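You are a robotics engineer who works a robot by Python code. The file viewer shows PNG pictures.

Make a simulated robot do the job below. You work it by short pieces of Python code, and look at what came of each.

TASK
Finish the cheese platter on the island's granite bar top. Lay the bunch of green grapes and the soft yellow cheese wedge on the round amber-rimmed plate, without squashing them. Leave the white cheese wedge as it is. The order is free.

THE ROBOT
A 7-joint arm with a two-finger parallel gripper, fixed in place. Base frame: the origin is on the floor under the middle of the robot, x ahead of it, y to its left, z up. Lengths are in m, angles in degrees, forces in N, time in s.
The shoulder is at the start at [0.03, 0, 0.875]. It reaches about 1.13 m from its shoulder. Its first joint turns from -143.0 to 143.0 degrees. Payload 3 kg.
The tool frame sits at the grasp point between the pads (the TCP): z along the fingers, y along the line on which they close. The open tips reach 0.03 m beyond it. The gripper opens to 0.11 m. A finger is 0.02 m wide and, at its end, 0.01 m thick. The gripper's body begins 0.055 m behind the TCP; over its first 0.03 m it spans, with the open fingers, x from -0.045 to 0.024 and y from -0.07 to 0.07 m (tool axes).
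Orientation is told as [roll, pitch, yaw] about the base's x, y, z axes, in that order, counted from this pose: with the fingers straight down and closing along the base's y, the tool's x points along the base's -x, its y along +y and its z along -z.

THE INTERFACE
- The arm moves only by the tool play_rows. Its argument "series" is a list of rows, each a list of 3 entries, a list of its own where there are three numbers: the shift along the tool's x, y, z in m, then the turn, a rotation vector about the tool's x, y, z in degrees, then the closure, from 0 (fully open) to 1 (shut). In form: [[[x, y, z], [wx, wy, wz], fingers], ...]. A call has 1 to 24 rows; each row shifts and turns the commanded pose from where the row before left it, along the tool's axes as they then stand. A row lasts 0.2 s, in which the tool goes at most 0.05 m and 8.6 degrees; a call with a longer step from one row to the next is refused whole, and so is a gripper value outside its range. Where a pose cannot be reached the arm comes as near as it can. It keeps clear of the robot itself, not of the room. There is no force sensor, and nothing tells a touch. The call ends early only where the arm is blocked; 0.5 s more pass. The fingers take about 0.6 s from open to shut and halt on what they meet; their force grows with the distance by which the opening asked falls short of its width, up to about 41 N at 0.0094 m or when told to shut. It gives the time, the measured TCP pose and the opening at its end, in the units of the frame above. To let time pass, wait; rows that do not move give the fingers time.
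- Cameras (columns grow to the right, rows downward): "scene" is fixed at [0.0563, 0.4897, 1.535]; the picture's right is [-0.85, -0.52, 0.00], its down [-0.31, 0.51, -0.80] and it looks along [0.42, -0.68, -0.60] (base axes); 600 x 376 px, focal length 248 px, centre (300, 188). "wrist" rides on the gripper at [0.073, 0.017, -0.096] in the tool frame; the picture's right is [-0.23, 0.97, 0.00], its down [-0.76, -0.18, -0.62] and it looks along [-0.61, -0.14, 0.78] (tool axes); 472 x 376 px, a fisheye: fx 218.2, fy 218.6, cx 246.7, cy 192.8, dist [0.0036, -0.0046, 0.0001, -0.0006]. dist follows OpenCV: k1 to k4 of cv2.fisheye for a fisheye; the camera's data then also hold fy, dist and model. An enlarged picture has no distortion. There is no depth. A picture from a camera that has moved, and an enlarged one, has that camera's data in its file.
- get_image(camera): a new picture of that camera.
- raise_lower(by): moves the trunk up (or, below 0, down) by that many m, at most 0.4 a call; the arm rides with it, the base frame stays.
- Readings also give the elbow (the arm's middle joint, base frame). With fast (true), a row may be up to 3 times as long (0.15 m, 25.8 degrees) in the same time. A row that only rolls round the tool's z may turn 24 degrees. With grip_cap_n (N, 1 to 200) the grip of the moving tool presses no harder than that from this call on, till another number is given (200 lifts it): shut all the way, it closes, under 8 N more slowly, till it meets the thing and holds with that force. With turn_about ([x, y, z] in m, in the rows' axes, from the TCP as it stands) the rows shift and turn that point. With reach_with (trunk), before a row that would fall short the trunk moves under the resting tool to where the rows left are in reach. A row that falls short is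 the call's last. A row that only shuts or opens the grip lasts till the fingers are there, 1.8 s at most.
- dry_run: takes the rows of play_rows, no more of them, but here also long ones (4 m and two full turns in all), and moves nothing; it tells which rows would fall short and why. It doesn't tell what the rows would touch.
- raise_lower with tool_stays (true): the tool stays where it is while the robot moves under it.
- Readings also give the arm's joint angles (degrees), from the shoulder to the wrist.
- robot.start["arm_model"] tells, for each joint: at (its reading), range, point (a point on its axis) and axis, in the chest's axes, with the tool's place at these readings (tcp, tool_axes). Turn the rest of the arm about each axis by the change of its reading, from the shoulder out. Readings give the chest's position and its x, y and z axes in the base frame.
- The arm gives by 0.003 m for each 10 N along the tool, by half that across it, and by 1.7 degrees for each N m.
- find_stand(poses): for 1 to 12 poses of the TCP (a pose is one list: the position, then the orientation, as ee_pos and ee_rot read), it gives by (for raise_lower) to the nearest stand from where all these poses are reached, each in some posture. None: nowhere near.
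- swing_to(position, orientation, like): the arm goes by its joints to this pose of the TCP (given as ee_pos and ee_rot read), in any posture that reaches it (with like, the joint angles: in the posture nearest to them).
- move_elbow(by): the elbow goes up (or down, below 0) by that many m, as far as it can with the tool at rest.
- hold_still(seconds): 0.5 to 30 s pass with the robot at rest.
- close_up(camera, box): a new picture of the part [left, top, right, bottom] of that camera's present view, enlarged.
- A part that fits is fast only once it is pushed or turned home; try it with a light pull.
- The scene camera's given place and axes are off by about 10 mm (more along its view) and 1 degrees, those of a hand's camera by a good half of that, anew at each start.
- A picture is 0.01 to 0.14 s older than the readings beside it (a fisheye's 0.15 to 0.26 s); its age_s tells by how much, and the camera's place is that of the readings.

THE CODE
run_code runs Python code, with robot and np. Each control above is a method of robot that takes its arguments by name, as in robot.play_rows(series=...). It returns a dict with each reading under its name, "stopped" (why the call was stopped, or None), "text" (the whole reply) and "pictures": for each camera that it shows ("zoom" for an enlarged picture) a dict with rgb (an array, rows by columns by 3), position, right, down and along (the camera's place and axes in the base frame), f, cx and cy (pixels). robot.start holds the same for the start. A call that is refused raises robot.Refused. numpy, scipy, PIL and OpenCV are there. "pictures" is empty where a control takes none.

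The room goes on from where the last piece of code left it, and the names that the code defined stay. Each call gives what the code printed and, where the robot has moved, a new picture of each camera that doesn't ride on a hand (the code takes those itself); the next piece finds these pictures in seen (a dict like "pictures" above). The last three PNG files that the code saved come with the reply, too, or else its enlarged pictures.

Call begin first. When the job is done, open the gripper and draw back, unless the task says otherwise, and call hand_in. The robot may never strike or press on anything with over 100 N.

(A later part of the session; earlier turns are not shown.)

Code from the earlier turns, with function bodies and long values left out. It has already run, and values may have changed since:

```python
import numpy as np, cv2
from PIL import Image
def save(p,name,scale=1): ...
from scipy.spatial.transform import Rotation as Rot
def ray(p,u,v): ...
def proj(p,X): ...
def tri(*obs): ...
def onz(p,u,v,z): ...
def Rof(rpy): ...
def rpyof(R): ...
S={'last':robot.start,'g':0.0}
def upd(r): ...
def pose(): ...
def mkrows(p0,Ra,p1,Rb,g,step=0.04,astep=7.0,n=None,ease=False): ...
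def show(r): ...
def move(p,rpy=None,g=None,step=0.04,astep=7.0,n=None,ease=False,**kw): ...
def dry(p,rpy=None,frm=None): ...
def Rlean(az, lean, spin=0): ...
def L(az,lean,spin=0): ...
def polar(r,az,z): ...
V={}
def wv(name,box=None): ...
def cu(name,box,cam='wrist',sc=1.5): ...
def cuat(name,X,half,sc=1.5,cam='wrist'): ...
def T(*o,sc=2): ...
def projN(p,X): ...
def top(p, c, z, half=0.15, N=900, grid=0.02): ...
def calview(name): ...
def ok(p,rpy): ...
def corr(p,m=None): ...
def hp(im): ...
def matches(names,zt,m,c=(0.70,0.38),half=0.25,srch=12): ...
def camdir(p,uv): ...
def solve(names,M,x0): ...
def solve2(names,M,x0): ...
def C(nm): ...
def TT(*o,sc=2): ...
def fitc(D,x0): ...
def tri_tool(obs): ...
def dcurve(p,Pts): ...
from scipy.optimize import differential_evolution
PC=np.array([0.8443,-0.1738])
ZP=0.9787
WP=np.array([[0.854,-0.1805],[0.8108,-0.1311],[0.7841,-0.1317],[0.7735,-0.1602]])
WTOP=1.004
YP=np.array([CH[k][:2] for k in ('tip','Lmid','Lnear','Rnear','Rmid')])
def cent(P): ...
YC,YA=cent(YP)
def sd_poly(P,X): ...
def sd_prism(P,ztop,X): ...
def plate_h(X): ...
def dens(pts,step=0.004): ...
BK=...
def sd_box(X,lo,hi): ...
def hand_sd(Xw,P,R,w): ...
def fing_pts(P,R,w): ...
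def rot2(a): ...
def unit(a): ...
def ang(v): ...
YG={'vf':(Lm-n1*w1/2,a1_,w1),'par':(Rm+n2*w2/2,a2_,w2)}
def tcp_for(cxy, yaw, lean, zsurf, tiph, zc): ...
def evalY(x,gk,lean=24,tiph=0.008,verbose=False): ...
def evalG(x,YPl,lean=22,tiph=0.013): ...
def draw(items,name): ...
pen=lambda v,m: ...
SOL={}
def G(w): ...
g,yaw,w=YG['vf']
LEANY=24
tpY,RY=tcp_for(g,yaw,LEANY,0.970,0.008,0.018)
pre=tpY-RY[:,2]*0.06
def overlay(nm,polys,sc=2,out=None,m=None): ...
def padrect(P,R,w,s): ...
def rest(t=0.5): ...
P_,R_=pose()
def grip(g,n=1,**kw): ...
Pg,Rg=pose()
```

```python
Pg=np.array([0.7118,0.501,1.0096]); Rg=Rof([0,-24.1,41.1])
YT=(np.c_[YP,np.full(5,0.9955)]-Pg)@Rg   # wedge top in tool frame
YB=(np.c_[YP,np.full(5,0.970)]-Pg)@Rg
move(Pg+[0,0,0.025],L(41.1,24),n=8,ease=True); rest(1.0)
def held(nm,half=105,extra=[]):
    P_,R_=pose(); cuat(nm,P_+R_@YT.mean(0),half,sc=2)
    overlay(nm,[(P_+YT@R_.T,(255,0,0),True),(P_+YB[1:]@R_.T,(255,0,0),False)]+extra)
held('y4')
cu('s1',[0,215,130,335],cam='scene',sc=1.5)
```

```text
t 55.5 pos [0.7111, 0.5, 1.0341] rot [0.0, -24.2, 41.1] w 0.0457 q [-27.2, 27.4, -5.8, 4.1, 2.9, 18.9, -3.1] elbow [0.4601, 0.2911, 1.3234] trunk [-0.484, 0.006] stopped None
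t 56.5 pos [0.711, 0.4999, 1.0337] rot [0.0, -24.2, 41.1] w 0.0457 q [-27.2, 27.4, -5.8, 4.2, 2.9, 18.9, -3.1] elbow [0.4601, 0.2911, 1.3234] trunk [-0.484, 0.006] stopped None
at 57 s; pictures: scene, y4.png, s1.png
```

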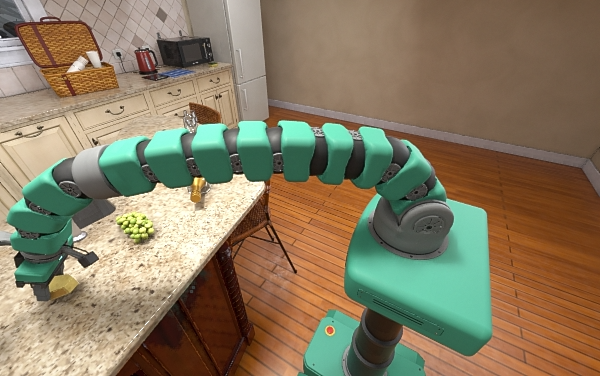

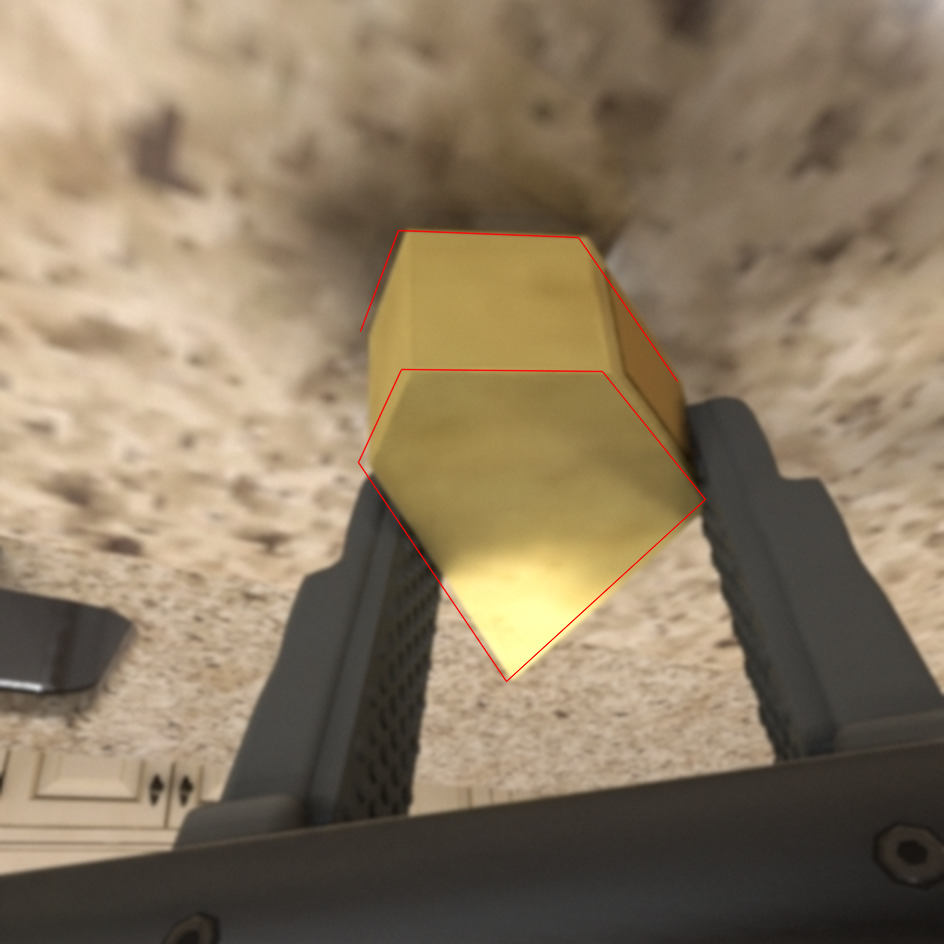

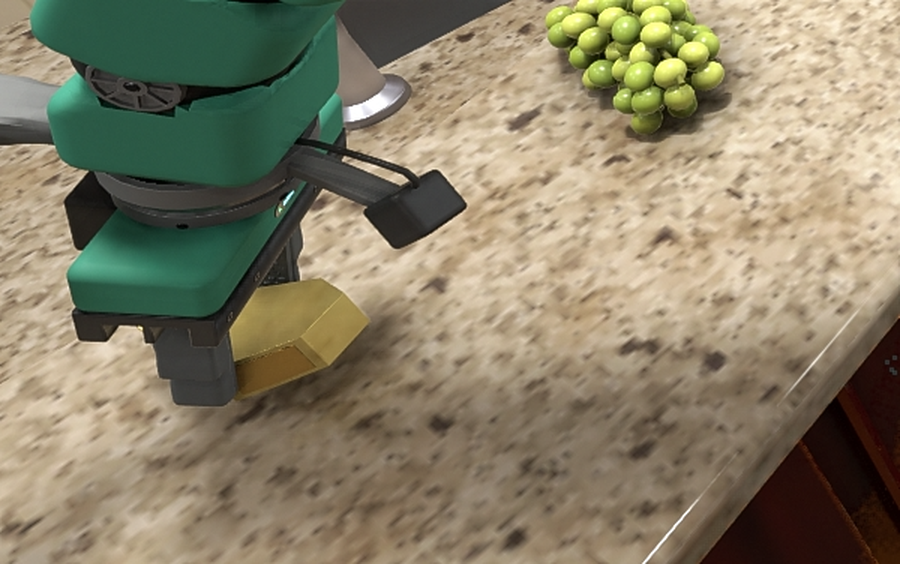

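```python
def evalY2(x):
    R=Rlean(x[2],24.1); tp=np.r_[x[:2],ZP+0.0396]
    P=(tp+YB@R.T)[:,:2]; F=fing_pts(tp,R,0.054); Pd=dens(np.vstack([P,P[:1]]),0.005)
    hb=hand_sd(BK,tp,R,0.054)
    return dict(white=min(sd_poly(WP,Pd).min(),sd_poly(P,WP).min()),fwhite=sd_prism(WP,WTOP,F).min(),fplate=(F[:,2]-plate_h(F)).min(),basket=hb.min(),rmax=np.linalg.norm(P-PC,axis=1).max(),rmax2=np.linalg.norm(P[1:]-PC,axis=1).max()),P,tp,R,hb
for bm in (0.010,0.015,0.020):
    def cost(x):
        y=evalY2(x)[0]
        return 5*(pen(y['white'],.007)+pen(y['fwhite'],.005)+pen(y['fplate'],.002)+pen(y['basket'],bm))+max(y['rmax'],.073)+max(y['rmax2'],.072)
    s=differential_evolution(cost,[(.84,.9),(-.18,-.11),(-45,25)],maxiter=60,popsize=15,seed=1,polish=False,tol=1e-5)
    y,P,tp,R,hb=evalY2(s.x); print(bm,s.x.round(4),{k:round(float(v),4) for k,v in y.items()},hb.round(3)); SOL[bm]=s.x
    print(robot.find_stand(poses=[list(map(float,tp))+L(s.x[2],24.1),list(map(float,tp+[0,0,0.04]))+L(s.x[2],24.1)])['text'])
    if bm==0.015: draw([('poly',P),('pts',fing_pts(tp,R,0.054))],'vf.png')
```

```text
0.01 [  0.8649  -0.1334 -20.1038] {'white': 0.0093, 'fwhite': 0.0047, 'fplate': 0.0028, 'basket': 0.01, 'rmax': 0.0819, 'rmax2': 0.071} [0.024 0.01  0.01  0.014 0.081 0.029 0.076]
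by: 0.0
0.015 [  0.8694  -0.1392 -18.3943] {'white': 0.0088, 'fwhite': 0.0047, 'fplate': 0.0045, 'basket': 0.015, 'rmax': 0.0882, 'rmax2': 0.0688} [0.024 0.015 0.015 0.016 0.085 0.035 0.083]
by: 0.0
0.02 [  0.873   -0.1441 -16.2081] {'white': 0.0081, 'fwhite': 0.005, 'fplate': 0.006, 'basket': 0.02, 'rmax': 0.0938, 'rmax2': 0.0672} [0.025 0.02  0.021 0.021 0.087 0.039 0.09 ]
by: 0.0
at 57 s; pictures: scene, vf.png
```

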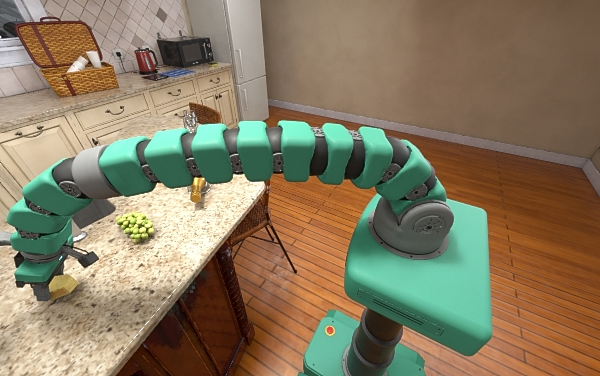

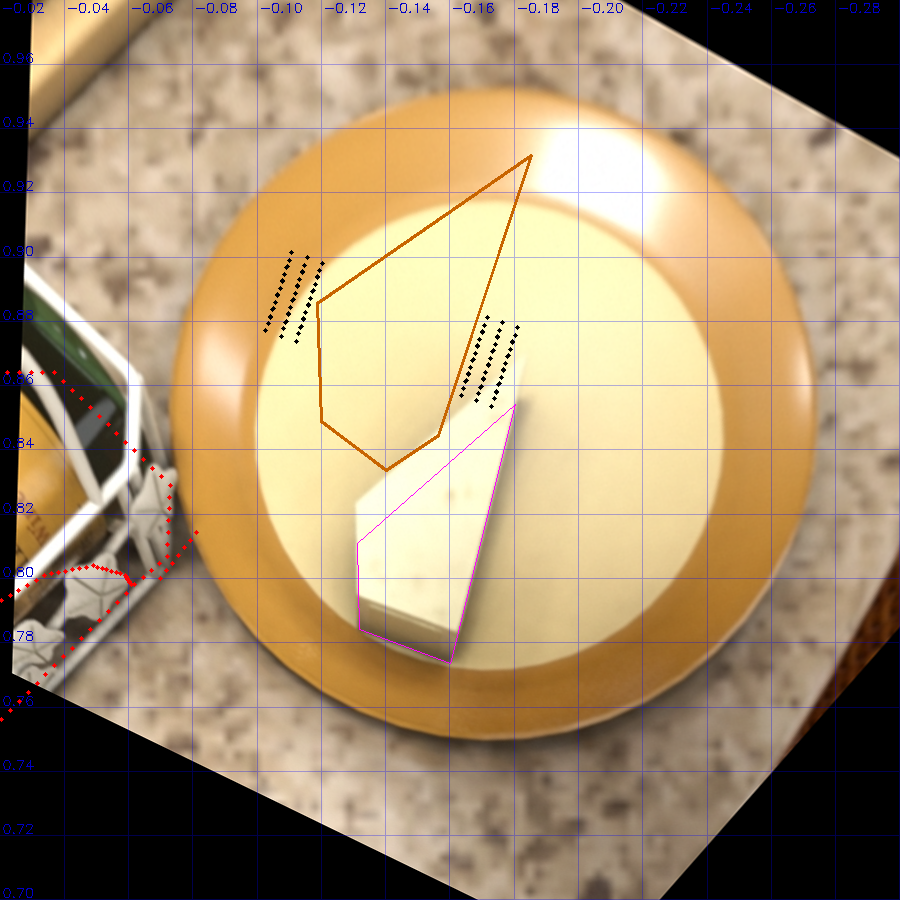

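```python
hd=dens([(0.798,-0.061,1.034),(0.801,-0.059,1.072),(0.804,-0.049,1.095),(0.801,-0.034,1.118),(0.79,-0.015,1.135),(0.77,0.002,1.138),(0.745,0.015,1.12),(0.728,0.012,1.085),(0.725,0.005,1.04)],0.01)
fill=[dens([a,b],0.008) for a in hd for b in (np.array([0.798,-0.061,1.034]),np.array([0.725,0.005,1.04]),np.array([0.829,-0.073,1.033])) if np.linalg.norm(a-b)>0.005]
BK2=np.vstack([BK]+fill)
XY=np.array([0.866,-0.1355,-19.5]); y,P,tpP,RP,hb=evalY2(XY); print(y,hand_sd(BK2,tpP,RP,0.054).round(3))
way=[(polar(0.80,36,1.12),L(38,24.1)),(polar(0.76,25,1.22),L(25,24.1)),(polar(0.75,10,1.24),L(10,24.1)),(polar(0.75,-5,1.24),L(-5,24.1)),(polar(0.77,-16,1.21),L(-16,24.1)),([0.835,-0.205,1.10],L(-19.5,24.1)),([0.858,-0.165,1.06],L(-19.5,24.1)),([0.866,-0.1355,1.05],L(-19.5,24.1)),(tpP,L(-19.5,24.1))]
def pathcheck(way,pts,w):
    p0,Ra=pose(); rows=[]
    for p1,rp in way:
        p1=np.array(p1,float); Rb=Rof(rp); rv=Rot.from_matrix(Ra.T@Rb).as_rotvec(); mn=1;mo=1
        for s in np.linspace(0,1,15):
            R=Ra@Rot.from_rotvec(rv*s).as_matrix(); p=p0+(p1-p0)*s
            mn=min(mn,hand_sd(BK2,p,R,w).min())
            if pts is not None: mo=min(mo,np.linalg.norm((p+pts@R.T)[:,None]-BK[None],axis=-1).min())
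        print(p1.round(3),'hand',round(mn,3),'obj',round(mo,3))
        rows+=mkrows(p0,Ra,p1,Rb,S['g'],n=2); p0,Ra=p1,Rb
    print(robot.dry_run(series=rows)['text'])
pathcheck(way,YB,0.046)
```

```text
{'white': np.float64(0.008699461494561326), 'fwhite': np.float64(0.004328007300821673), 'fplate': np.float64(0.003569361808384075), 'basket': np.float64(0.011347975650268047), 'rmax': np.float64(0.08361424821757929), 'rmax2': np.float64(0.06982999094674054)} [0.019 0.009 0.012 0.014 0.081 0.031 0.078]
[0.677 0.47  1.12 ] hand 0.369 obj 0.407
[0.719 0.321 1.22 ] hand 0.265 obj 0.285
[0.769 0.13  1.24 ] hand 0.113 obj 0.119
[ 0.777 -0.065  1.24 ] hand 0.068 obj 0.064
[ 0.77  -0.212  1.21 ] hand 0.072 obj 0.071
[ 0.835 -0.205  1.1  ] hand 0.087 obj 0.115
[ 0.858 -0.165  1.06 ] hand 0.044 obj 0.069
[ 0.866 -0.136  1.05 ] hand 0.024 obj 0.047
[ 0.866 -0.136  1.018] hand 0.009 obj 0.047
every row is in reach
at 57 s; pictures: scene
```

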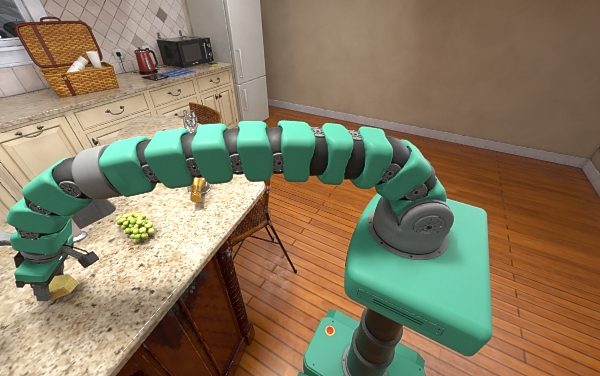

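```python
def path(way,step=0.018,astep=4):
    p0,Ra=pose(); rows=[]
    for p1,rp in way:
        p1=np.array(p1,float); Rb=Rof(rp); rows+=mkrows(p0,Ra,p1,Rb,S['g'],step,astep); p0,Ra=p1,Rb
    for i in range(0,len(rows),24):
        r=upd(robot.play_rows(series=rows[i:i+24])); show(r)
        if r['stopped']: print(r['text']); return False
    return True
path(way[:2]); rest(); held('y5')
if S['last']['grip_width']>0.043:
    path(way[2:6]); rest()
    held('y6',130,[(np.c_[WP,np.full(4,WTOP)],(255,0,255),True),(np.array([np.r_[PC+0.0732*unit(a),ZP] for a in range(0,360,10)]),(0,0,255),True)])
```

```text
t 60.4 pos [0.7195, 0.3221, 1.2214] rot [0.0, -23.9, 25.1] w 0.0457 q [-21.4, 17.1, -2.6, 11.8, 3.4, 19.2, -0.2] elbow [0.4253, 0.1849, 1.5083] trunk [-0.484, 0.006] stopped None
t 60.9 pos [0.7191, 0.3224, 1.2209] rot [0.0, -23.9, 25.2] w 0.0457 q [-21.4, 17.1, -2.6, 11.8, 3.3, 19.2, -0.1] elbow [0.4211, 0.185, 1.5086] trunk [-0.484, 0.006] stopped None
t 66.2 pos [0.7765, -0.0807, 1.2363] rot [-0.2, -24.1, -6.2] w 0.0457 q [-1.8, 16.2, 5.7, 12.2, -8.1, 19.3, 0.7] elbow [0.451, -0.0462, 1.5222] trunk [-0.484, 0.006] stopped None
t 70.0 pos [0.8348, -0.2052, 1.1014] rot [-0.2, -24.1, -19.4] w 0.0457 q [-1.1, 24.8, 10.1, 4.9, -6.2, 20.3, 1.8] elbow [0.5208, -0.1018, 1.3752] trunk [-0.484, 0.006] stopped None
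t 70.5 pos [0.8348, -0.2052, 1.1017] rot [-0.2, -24.2, -19.4] w 0.0457 q [-1.1, 24.8, 10.1, 4.9, -6.2, 20.3, 1.8] elbow [0.5208, -0.1018, 1.3752] trunk [-0.484, 0.006] stopped None
at 71 s; pictures: scene, y5.png, y6.png
```

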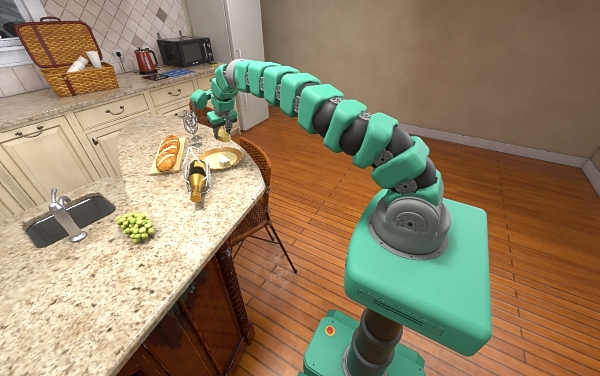

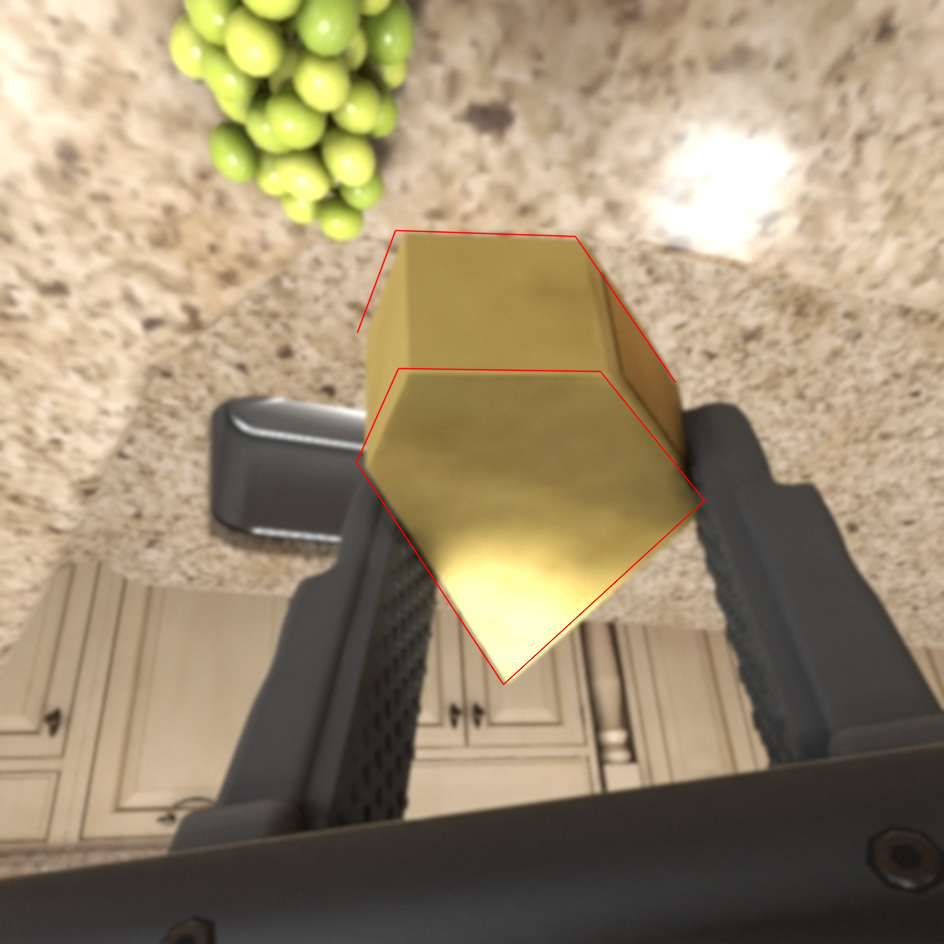

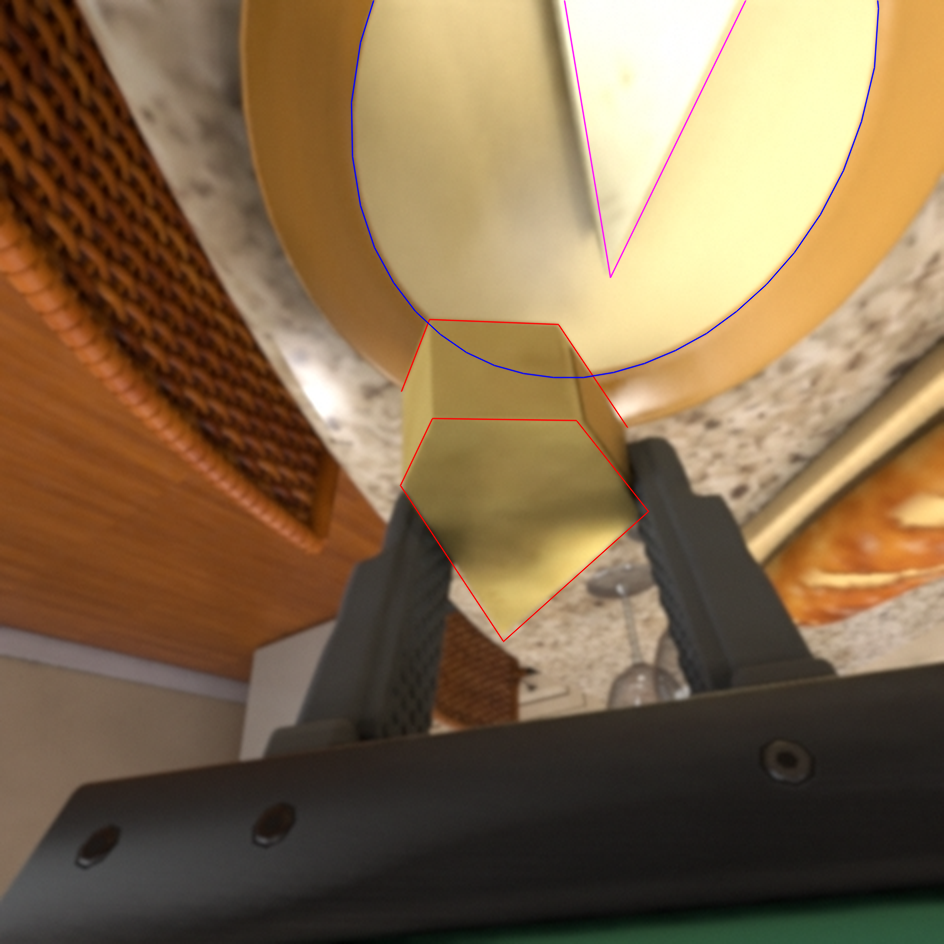

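```python
path(way[6:8],step=0.008); rest()
EX=[(np.c_[WP,np.full(4,WTOP)],(255,0,255),True),(np.array([np.r_[PC+0.0732*unit(a),ZP] for a in range(0,360,10)]),(0,0,255),True),(tpP+YB@RP.T,(0,150,0),True)]
held('y7',130,EX)
save(V['y7_full'],'w.png',2)
cu('s1',[165,75,275,200],cam='scene',sc=2)
```

```text
t 73.6 pos [0.8654, -0.1363, 1.049] rot [-0.2, -24.2, -19.4] w 0.0457 q [-4.3, 27.7, 8.2, 2.7, -5.6, 20.5, 8.6] elbow [0.5447, -0.0527, 1.3227] trunk [-0.484, 0.006] stopped None
t 74.1 pos [0.8654, -0.1365, 1.0488] rot [-0.2, -24.2, -19.4] w 0.0457 q [-4.3, 27.7, 8.2, 2.8, -5.6, 20.5, 8.6] elbow [0.5447, -0.0527, 1.3227] trunk [-0.484, 0.006] stopped None
at 74 s; pictures: scene, y7.png, w.png, s1.png
```

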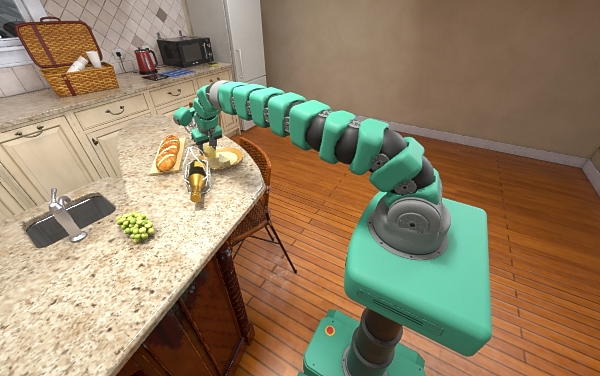

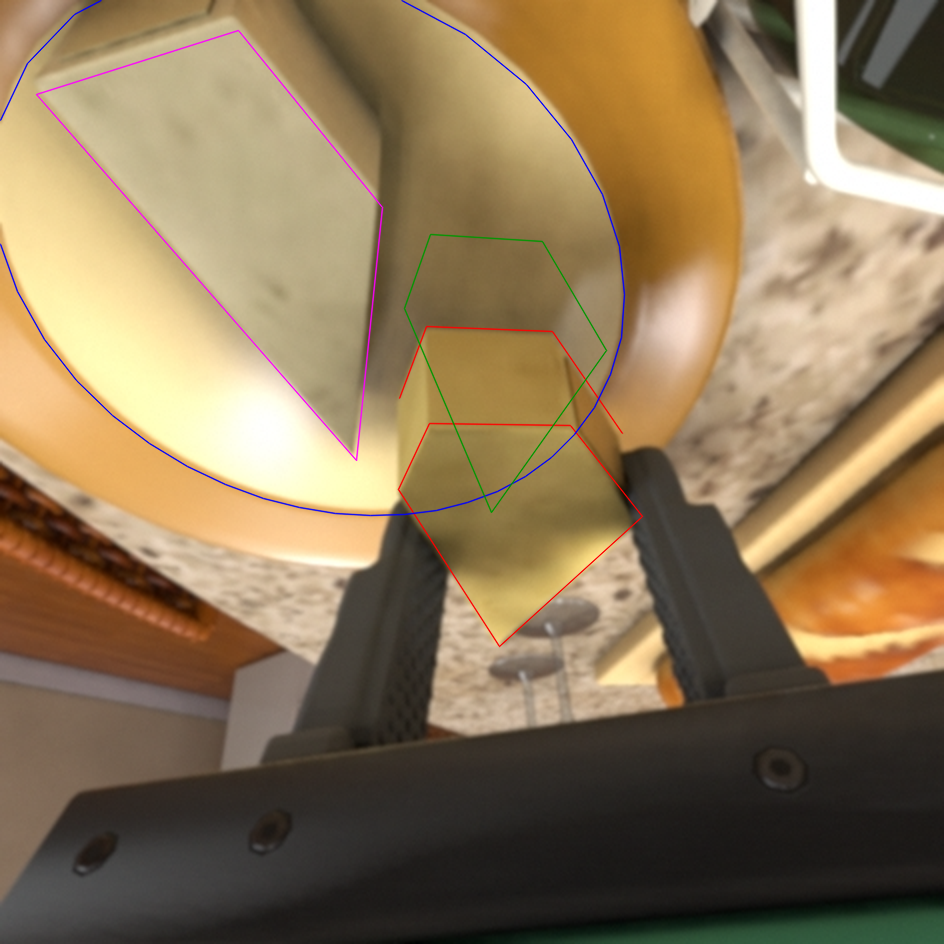

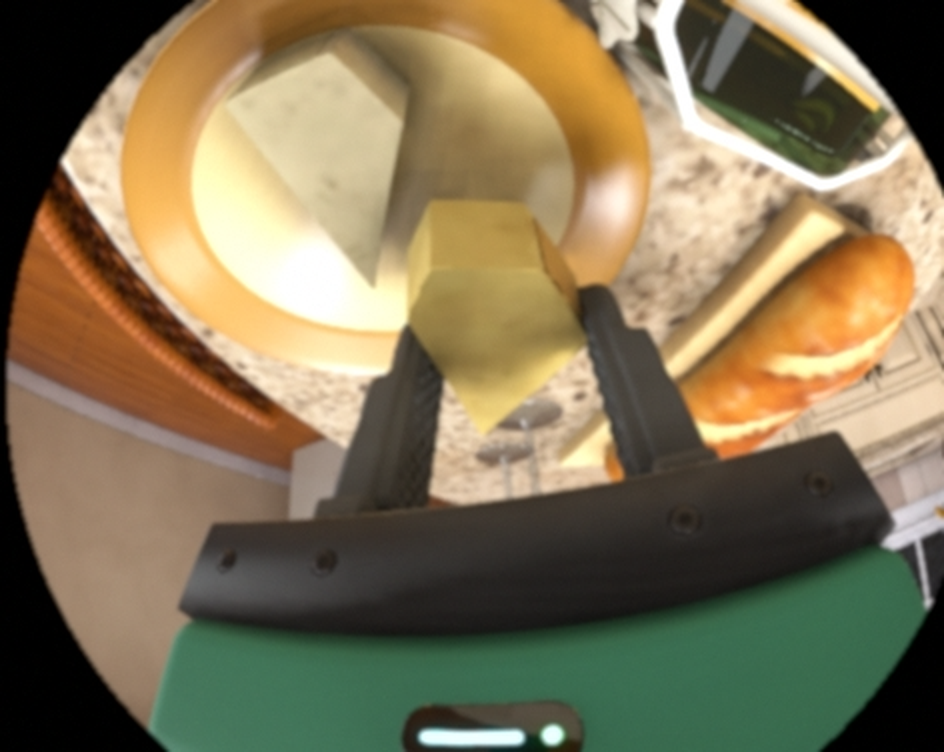

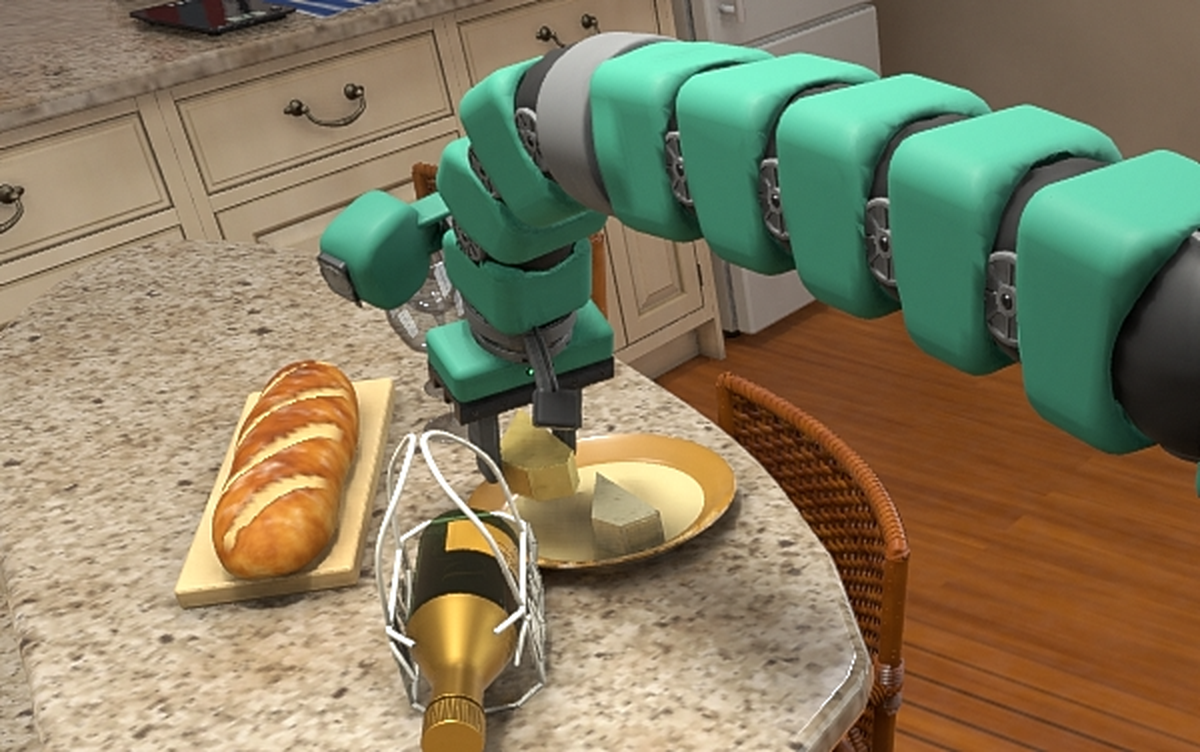

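```python
for k,o in {'tip':(('a1',449,695),('b1',251,668),('p2',589,652),('y7',354,452),('y6',609,275)),'nr':(('a1',401,392),('b1',290,505),('p2',329,449),('y7',37,79)),'nl':(('a1',522,377),('b1',354,500),('p2',396,325),('y7',231,15)),'mid':(('a1',556,481),('b1',346,555),('p2',506,383),('y7',377,200)),'midb':(('y7',381,106),('p2',497,372)),'bc':(('a1',817,495),('b1',502,560),('p2b',582,328),('y7',822,172))}.items():
    print(k,TT(*o))
move([0.8665,-0.135,1.026],L(-19.5,24.1),step=0.004); rest()
held('y8',130,EX)
cu('s1',[180,120,250,190],cam='scene',sc=2)
```

```text
tip (array([ 0.8542, -0.1809,  1.003 ]), [0.0011, 0.0009, 0.0031, 0.0017, 0.0005])
nr (array([ 0.7735, -0.1604,  1.0028]), [0.0008, 0.0008, 0.0024, 0.0012])
nl (array([ 0.7836, -0.1319,  1.0052]), [0.0009, 0.0003, 0.002, 0.0015])
mid (array([ 0.8103, -0.1316,  1.004 ]), [0.0012, 0.0009, 0.0019, 0.0008])
midb (array([ 0.8184, -0.1368,  0.9505]), [0.0031, 0.0031])
bc (array([ 0.8291, -0.0729,  1.0324]), [0.0014, 0.0008, 0.0018, 0.002])
t 75.7 pos [0.8659, -0.1352, 1.0265] rot [0.2, -23.6, -19.5] w 0.0457 q [-4.0, 28.6, 8.0, 2.3, -4.4, 20.4, 8.6] elbow [0.5492, -0.0538, 1.3005] trunk [-0.484, 0.006] stopped None
t 76.2 pos [0.8659, -0.1353, 1.0265] rot [0.1, -23.6, -19.5] w 0.0457 q [-4.0, 28.6, 8.0, 2.4, -4.5, 20.4, 8.6] elbow [0.5492, -0.0538, 1.3005] trunk [-0.484, 0.006] stopped None
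at 76 s; pictures: scene, y8.png, s1.png
```

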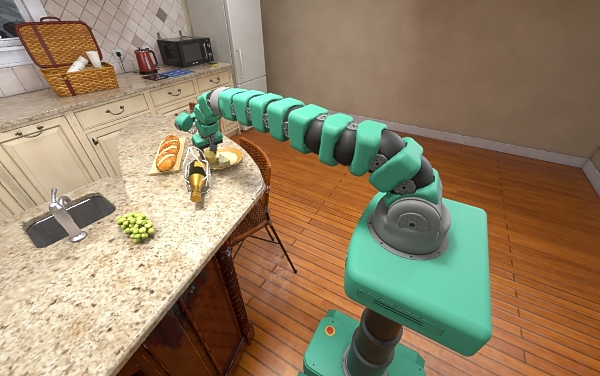

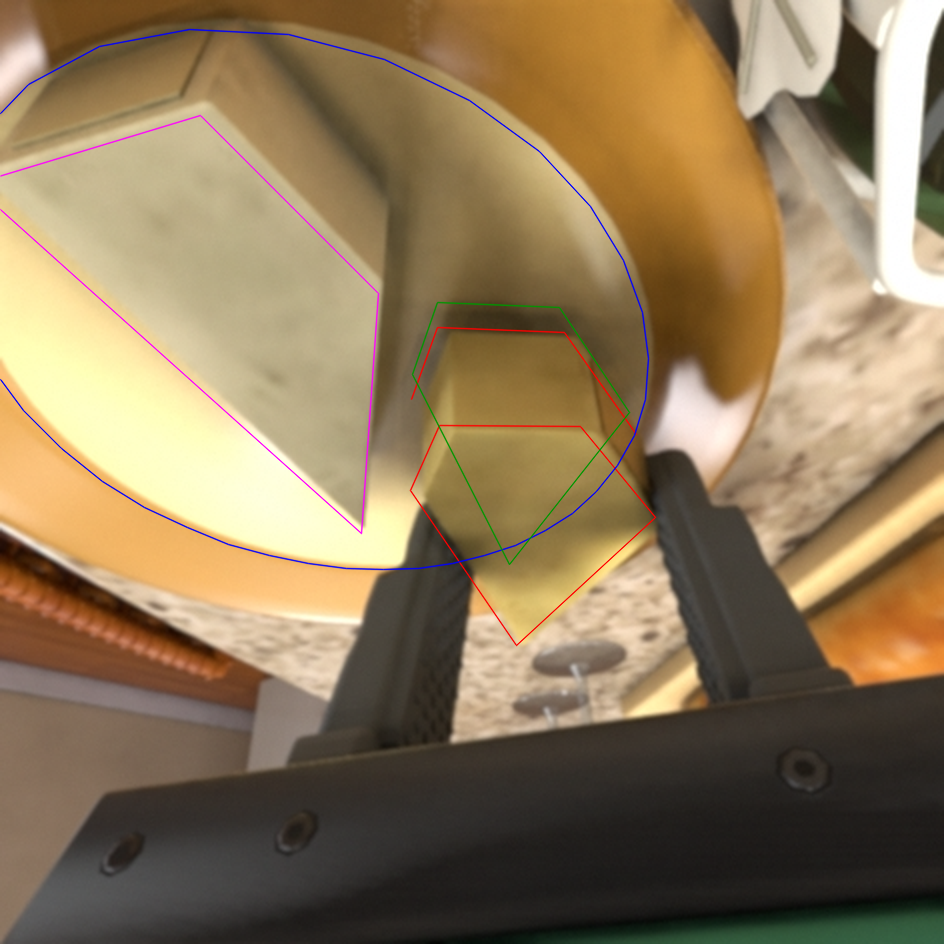

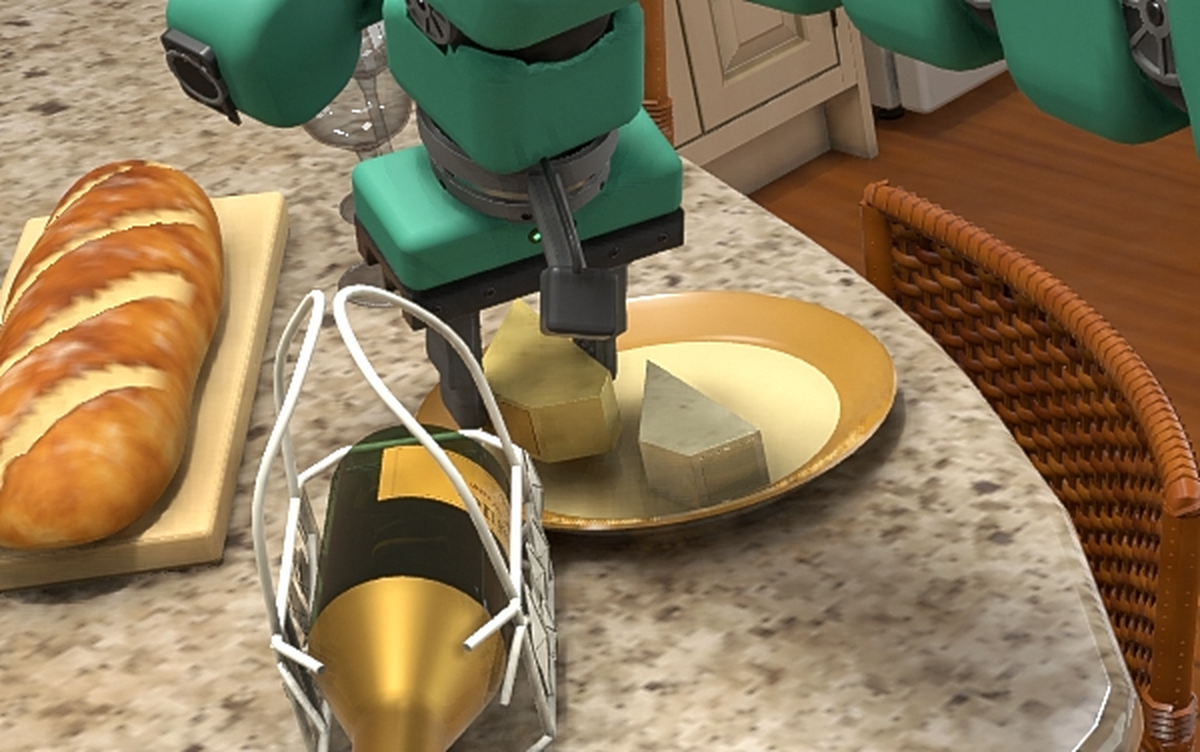

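```python
def rel(d,n=3,**kw):
    _,R=pose(); v=R.T@np.array(d,float)/n
    r=upd(robot.play_rows(series=[[[float(a) for a in v],[0,0,0],float(S['g'])]]*n,**kw)); show(r); return r
def fixed(nm,box=[185,80,315,230]):
    return cu(nm,box,sc=2)
fixed('h0')
rel([0,0,-0.004],3); rest(); fixed('h1')
rel([0,0,-0.0025],3); rest(); fixed('h2')
```

```text
t 77.0 pos [0.8677, -0.1346, 1.0231] rot [0.1, -23.6, -19.5] w 0.0457 q [-3.9, 28.8, 8.0, 2.2, -4.3, 20.4, 8.6] elbow [0.5485, -0.0549, 1.2969] trunk [-0.484, 0.006] stopped None
t 77.5 pos [0.8676, -0.1348, 1.0231] rot [0.1, -23.6, -19.5] w 0.0457 q [-3.9, 28.8, 8.0, 2.2, -4.3, 20.3, 8.6] elbow [0.5485, -0.0549, 1.2969] trunk [-0.484, 0.006] stopped None
t 78.6 pos [0.8679, -0.1348, 1.0203] rot [0.1, -23.6, -19.5] w 0.0457 q [-3.9, 28.9, 8.0, 2.3, -4.3, 20.2, 8.6] elbow [0.5512, -0.0541, 1.2982] trunk [-0.484, 0.006] stopped None
t 79.1 pos [0.8679, -0.1348, 1.0203] rot [0.1, -23.6, -19.5] w 0.0457 q [-3.9, 28.9, 8.0, 2.3, -4.3, 20.2, 8.6] elbow [0.5512, -0.0541, 1.2982] trunk [-0.484, 0.006] stopped None
at 79 s; pictures: scene, h0.png, h1.png, h2.png
```

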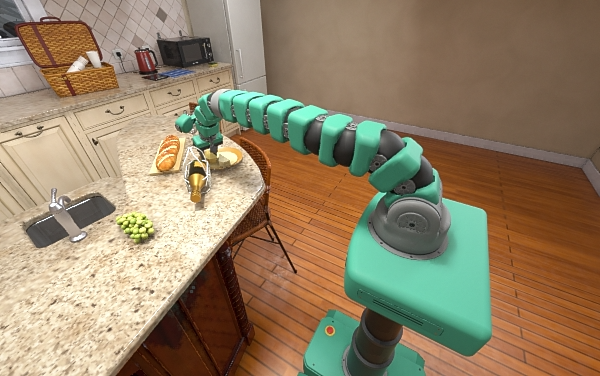

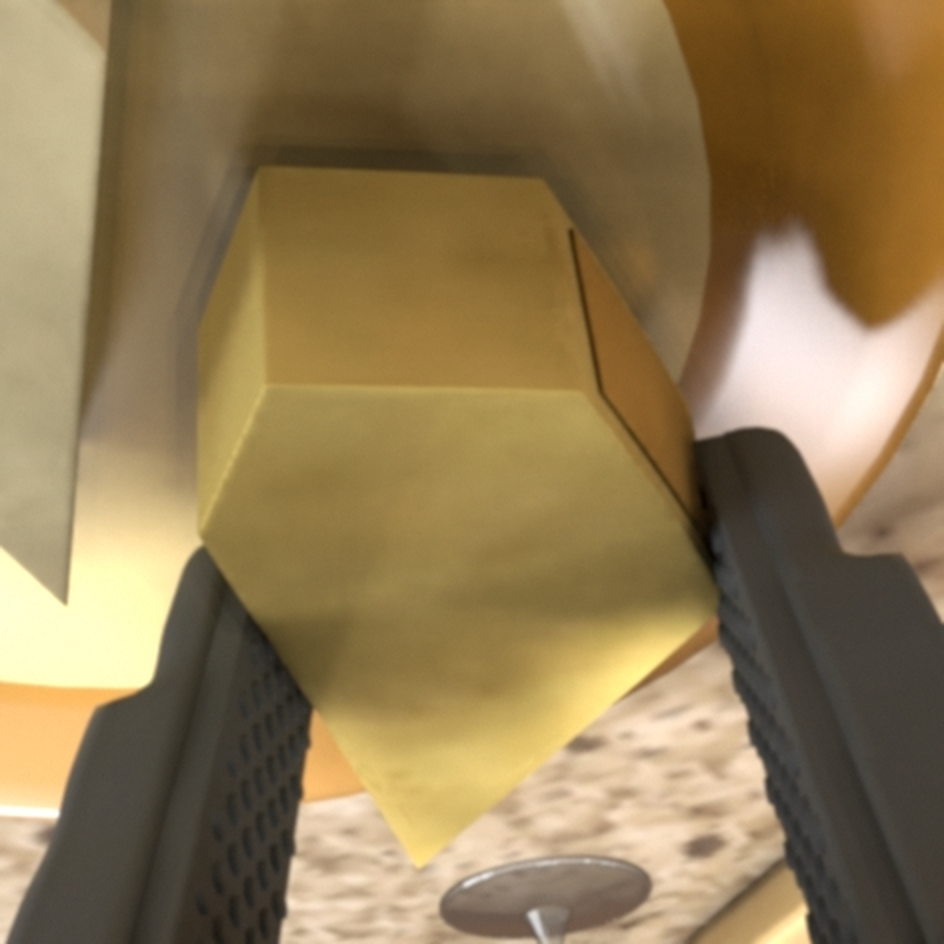

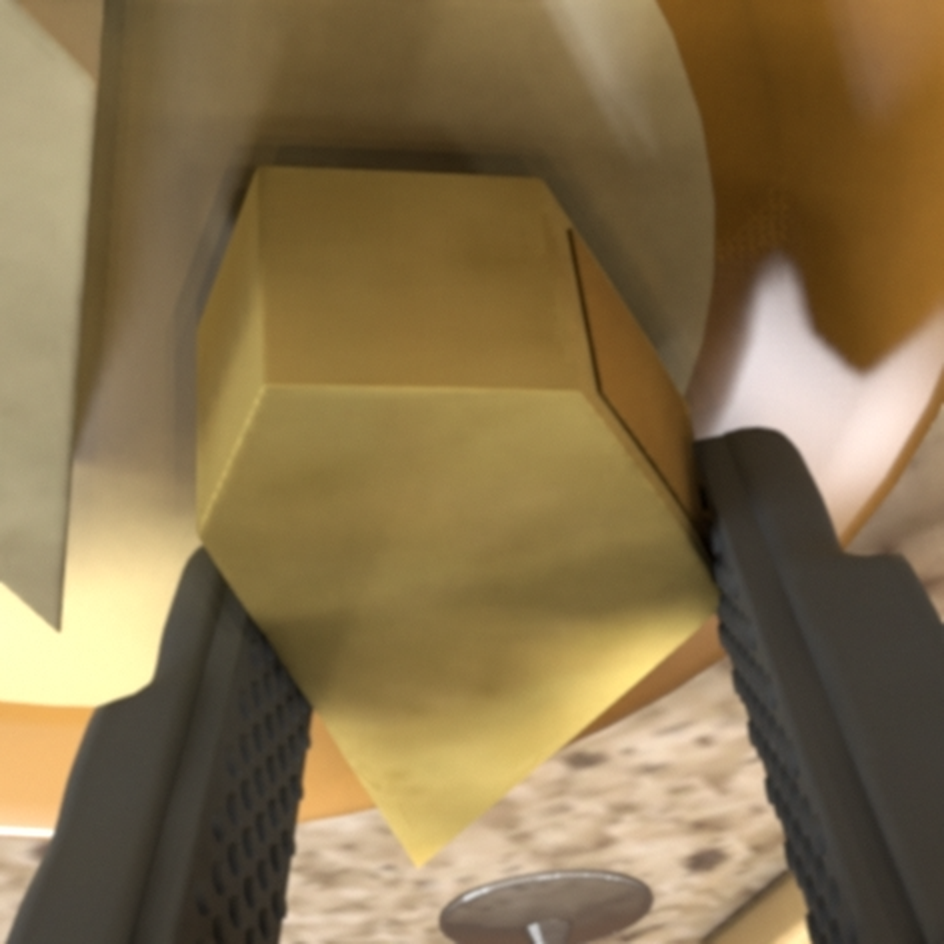

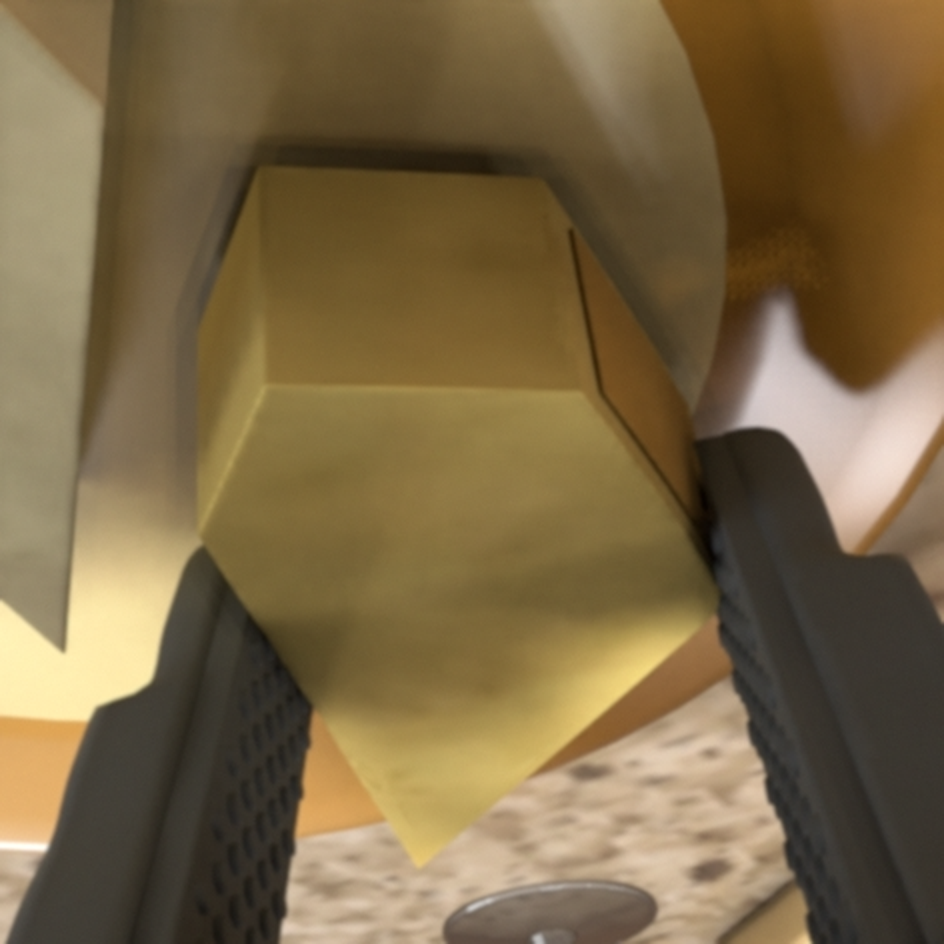

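```python
def shift(a,b,c,h=22,s=14):
    # displacement (2x px) of the patch at c (2x px) from picture a to b
    A=cv2.cvtColor(np.asarray(V[a]['rgb']).astype(np.uint8),cv2.COLOR_RGB2GRAY).astype(np.float32);B=cv2.cvtColor(np.asarray(V[b]['rgb']).astype(np.uint8),cv2.COLOR_RGB2GRAY).astype(np.float32)
    j,i=int(c[0]/2),int(c[1]/2)
    r=cv2.matchTemplate(B[i-h-s:i+h+s+1,j-h-s:j+h+s+1],A[i-h:i+h+1,j-h:j+h+1],cv2.TM_CCOEFF_NORMED); _,mx,_,(x,y)=cv2.minMaxLoc(r)
    return (2*(x-s),2*(y-s),round(mx,2))
for i in range(3):
    rel([0,0,-0.0015],2); rest(); fixed('h3')
    sh=[shift('h2','h3',c,h=14) for c in ((265,385),(590,390),(420,850),(262,172))]; print(sh)
    if max(abs(a[1]) for a in sh)>=4: break
cu('s1',[180,120,250,190],cam='scene',sc=2)
```

```text
t 79.9 pos [0.8671, -0.1352, 1.018] rot [0.1, -23.6, -19.5] w 0.0457 q [-4.0, 28.8, 8.0, 2.4, -4.3, 20.1, 8.6] elbow [0.5491, -0.0511, 1.2943] trunk [-0.484, 0.006] stopped None
t 80.4 pos [0.8672, -0.1353, 1.018] rot [0.1, -23.6, -19.5] w 0.0457 q [-4.0, 28.8, 8.0, 2.4, -4.3, 20.1, 8.6] elbow [0.5491, -0.0511, 1.2943] trunk [-0.484, 0.006] stopped None
[(2, 0, 0.96), (0, 0, 1.0), (2, 6, 0.87), (0, 2, 0.97)]
at 80 s; pictures: scene, h3.png, s1.png
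```

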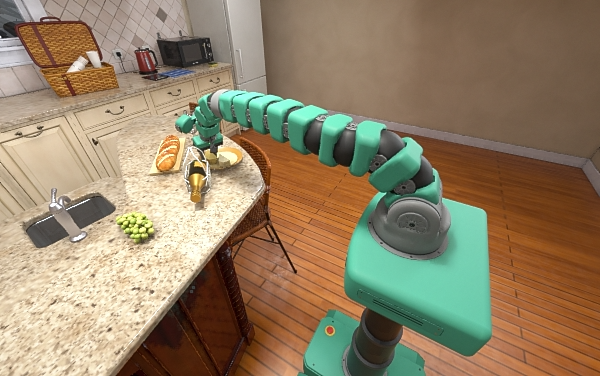

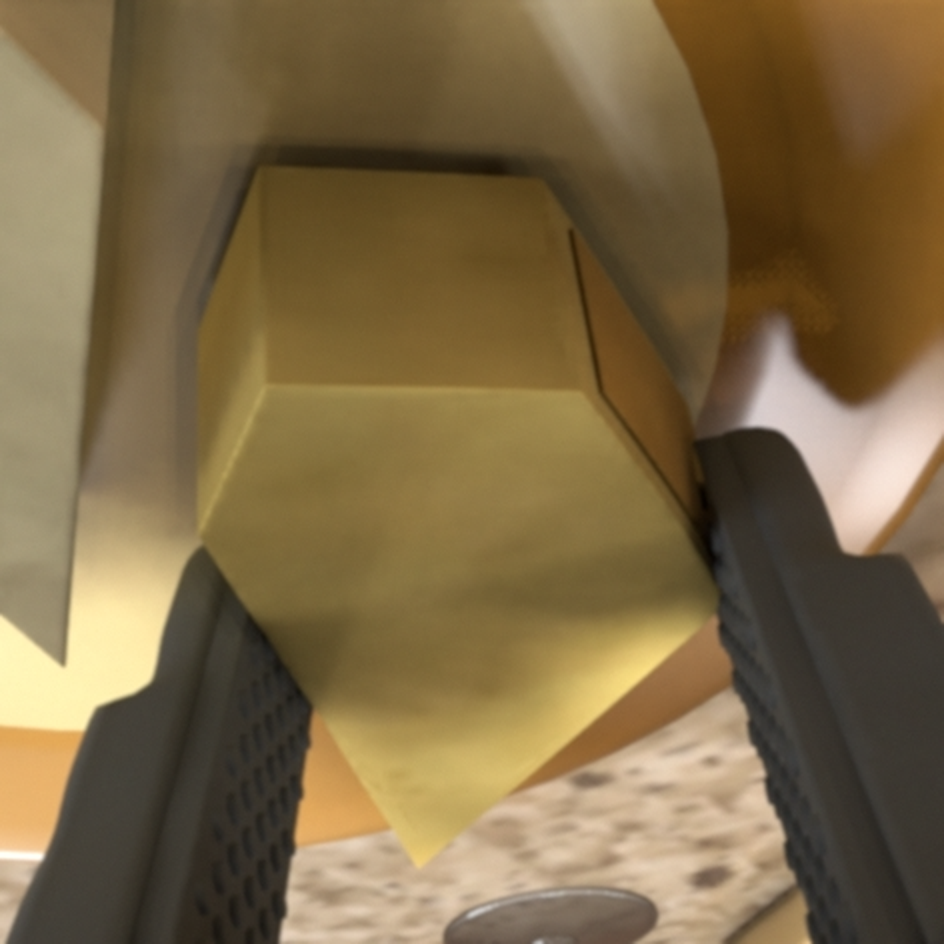

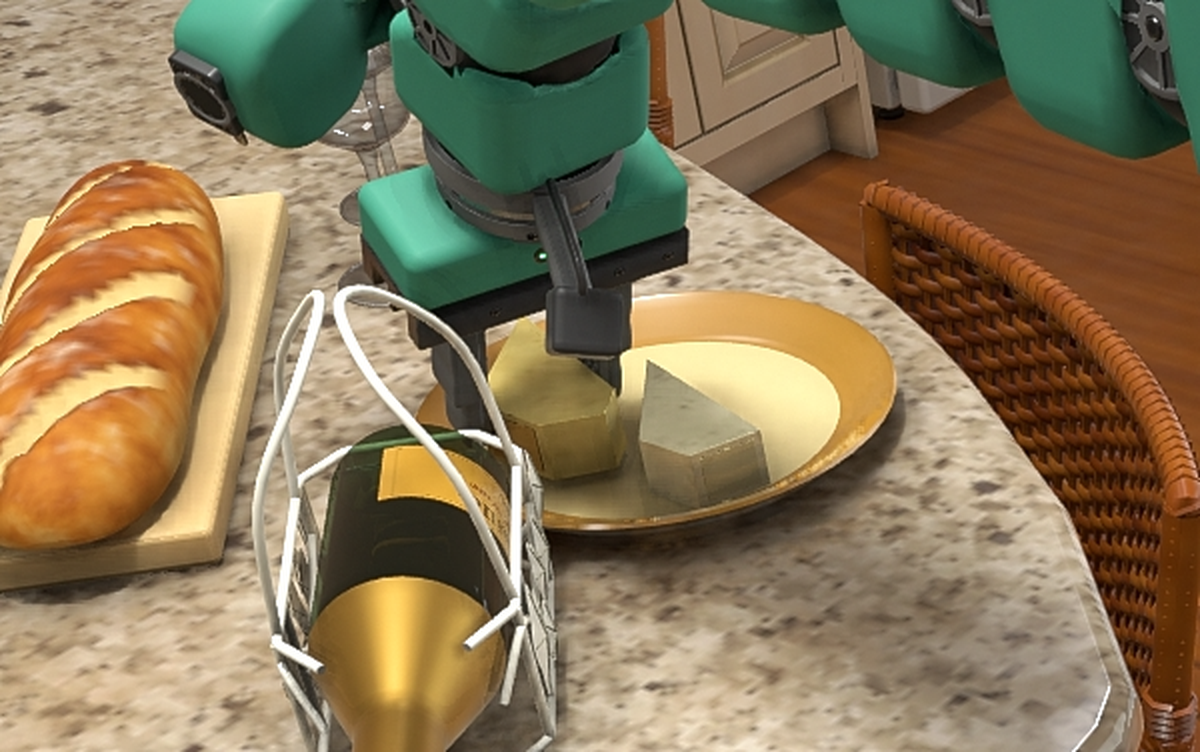

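```python
for i in range(2):
    rel([0,0,-0.0015],2); rest(); fixed('h4%d'%i)
    sh=[shift('h2','h4%d'%i,c,h=14) for c in ((265,385),(590,390),(262,172))]; print(sh)
    if max(abs(a[1]) for a in sh)>=4: break
cu('s1',[180,120,250,190],cam='scene',sc=2)
```

```text
t 81.0 pos [0.8675, -0.135, 1.0173] rot [0.1, -23.6, -19.5] w 0.0457 q [-3.9, 28.9, 8.0, 2.4, -4.2, 20.1, 8.6] elbow [0.5497, -0.0565, 1.2955] trunk [-0.484, 0.006] stopped None
t 81.5 pos [0.8674, -0.135, 1.0173] rot [0.1, -23.6, -19.5] w 0.0457 q [-3.9, 28.9, 8.0, 2.4, -4.2, 20.1, 8.6] elbow [0.5492, -0.0531, 1.297] trunk [-0.484, 0.006] stopped None
[(4, 0, 0.89), (0, -2, 0.99), (0, 6, 0.89)]
at 82 s; pictures: scene, h40.png, s1.png
```

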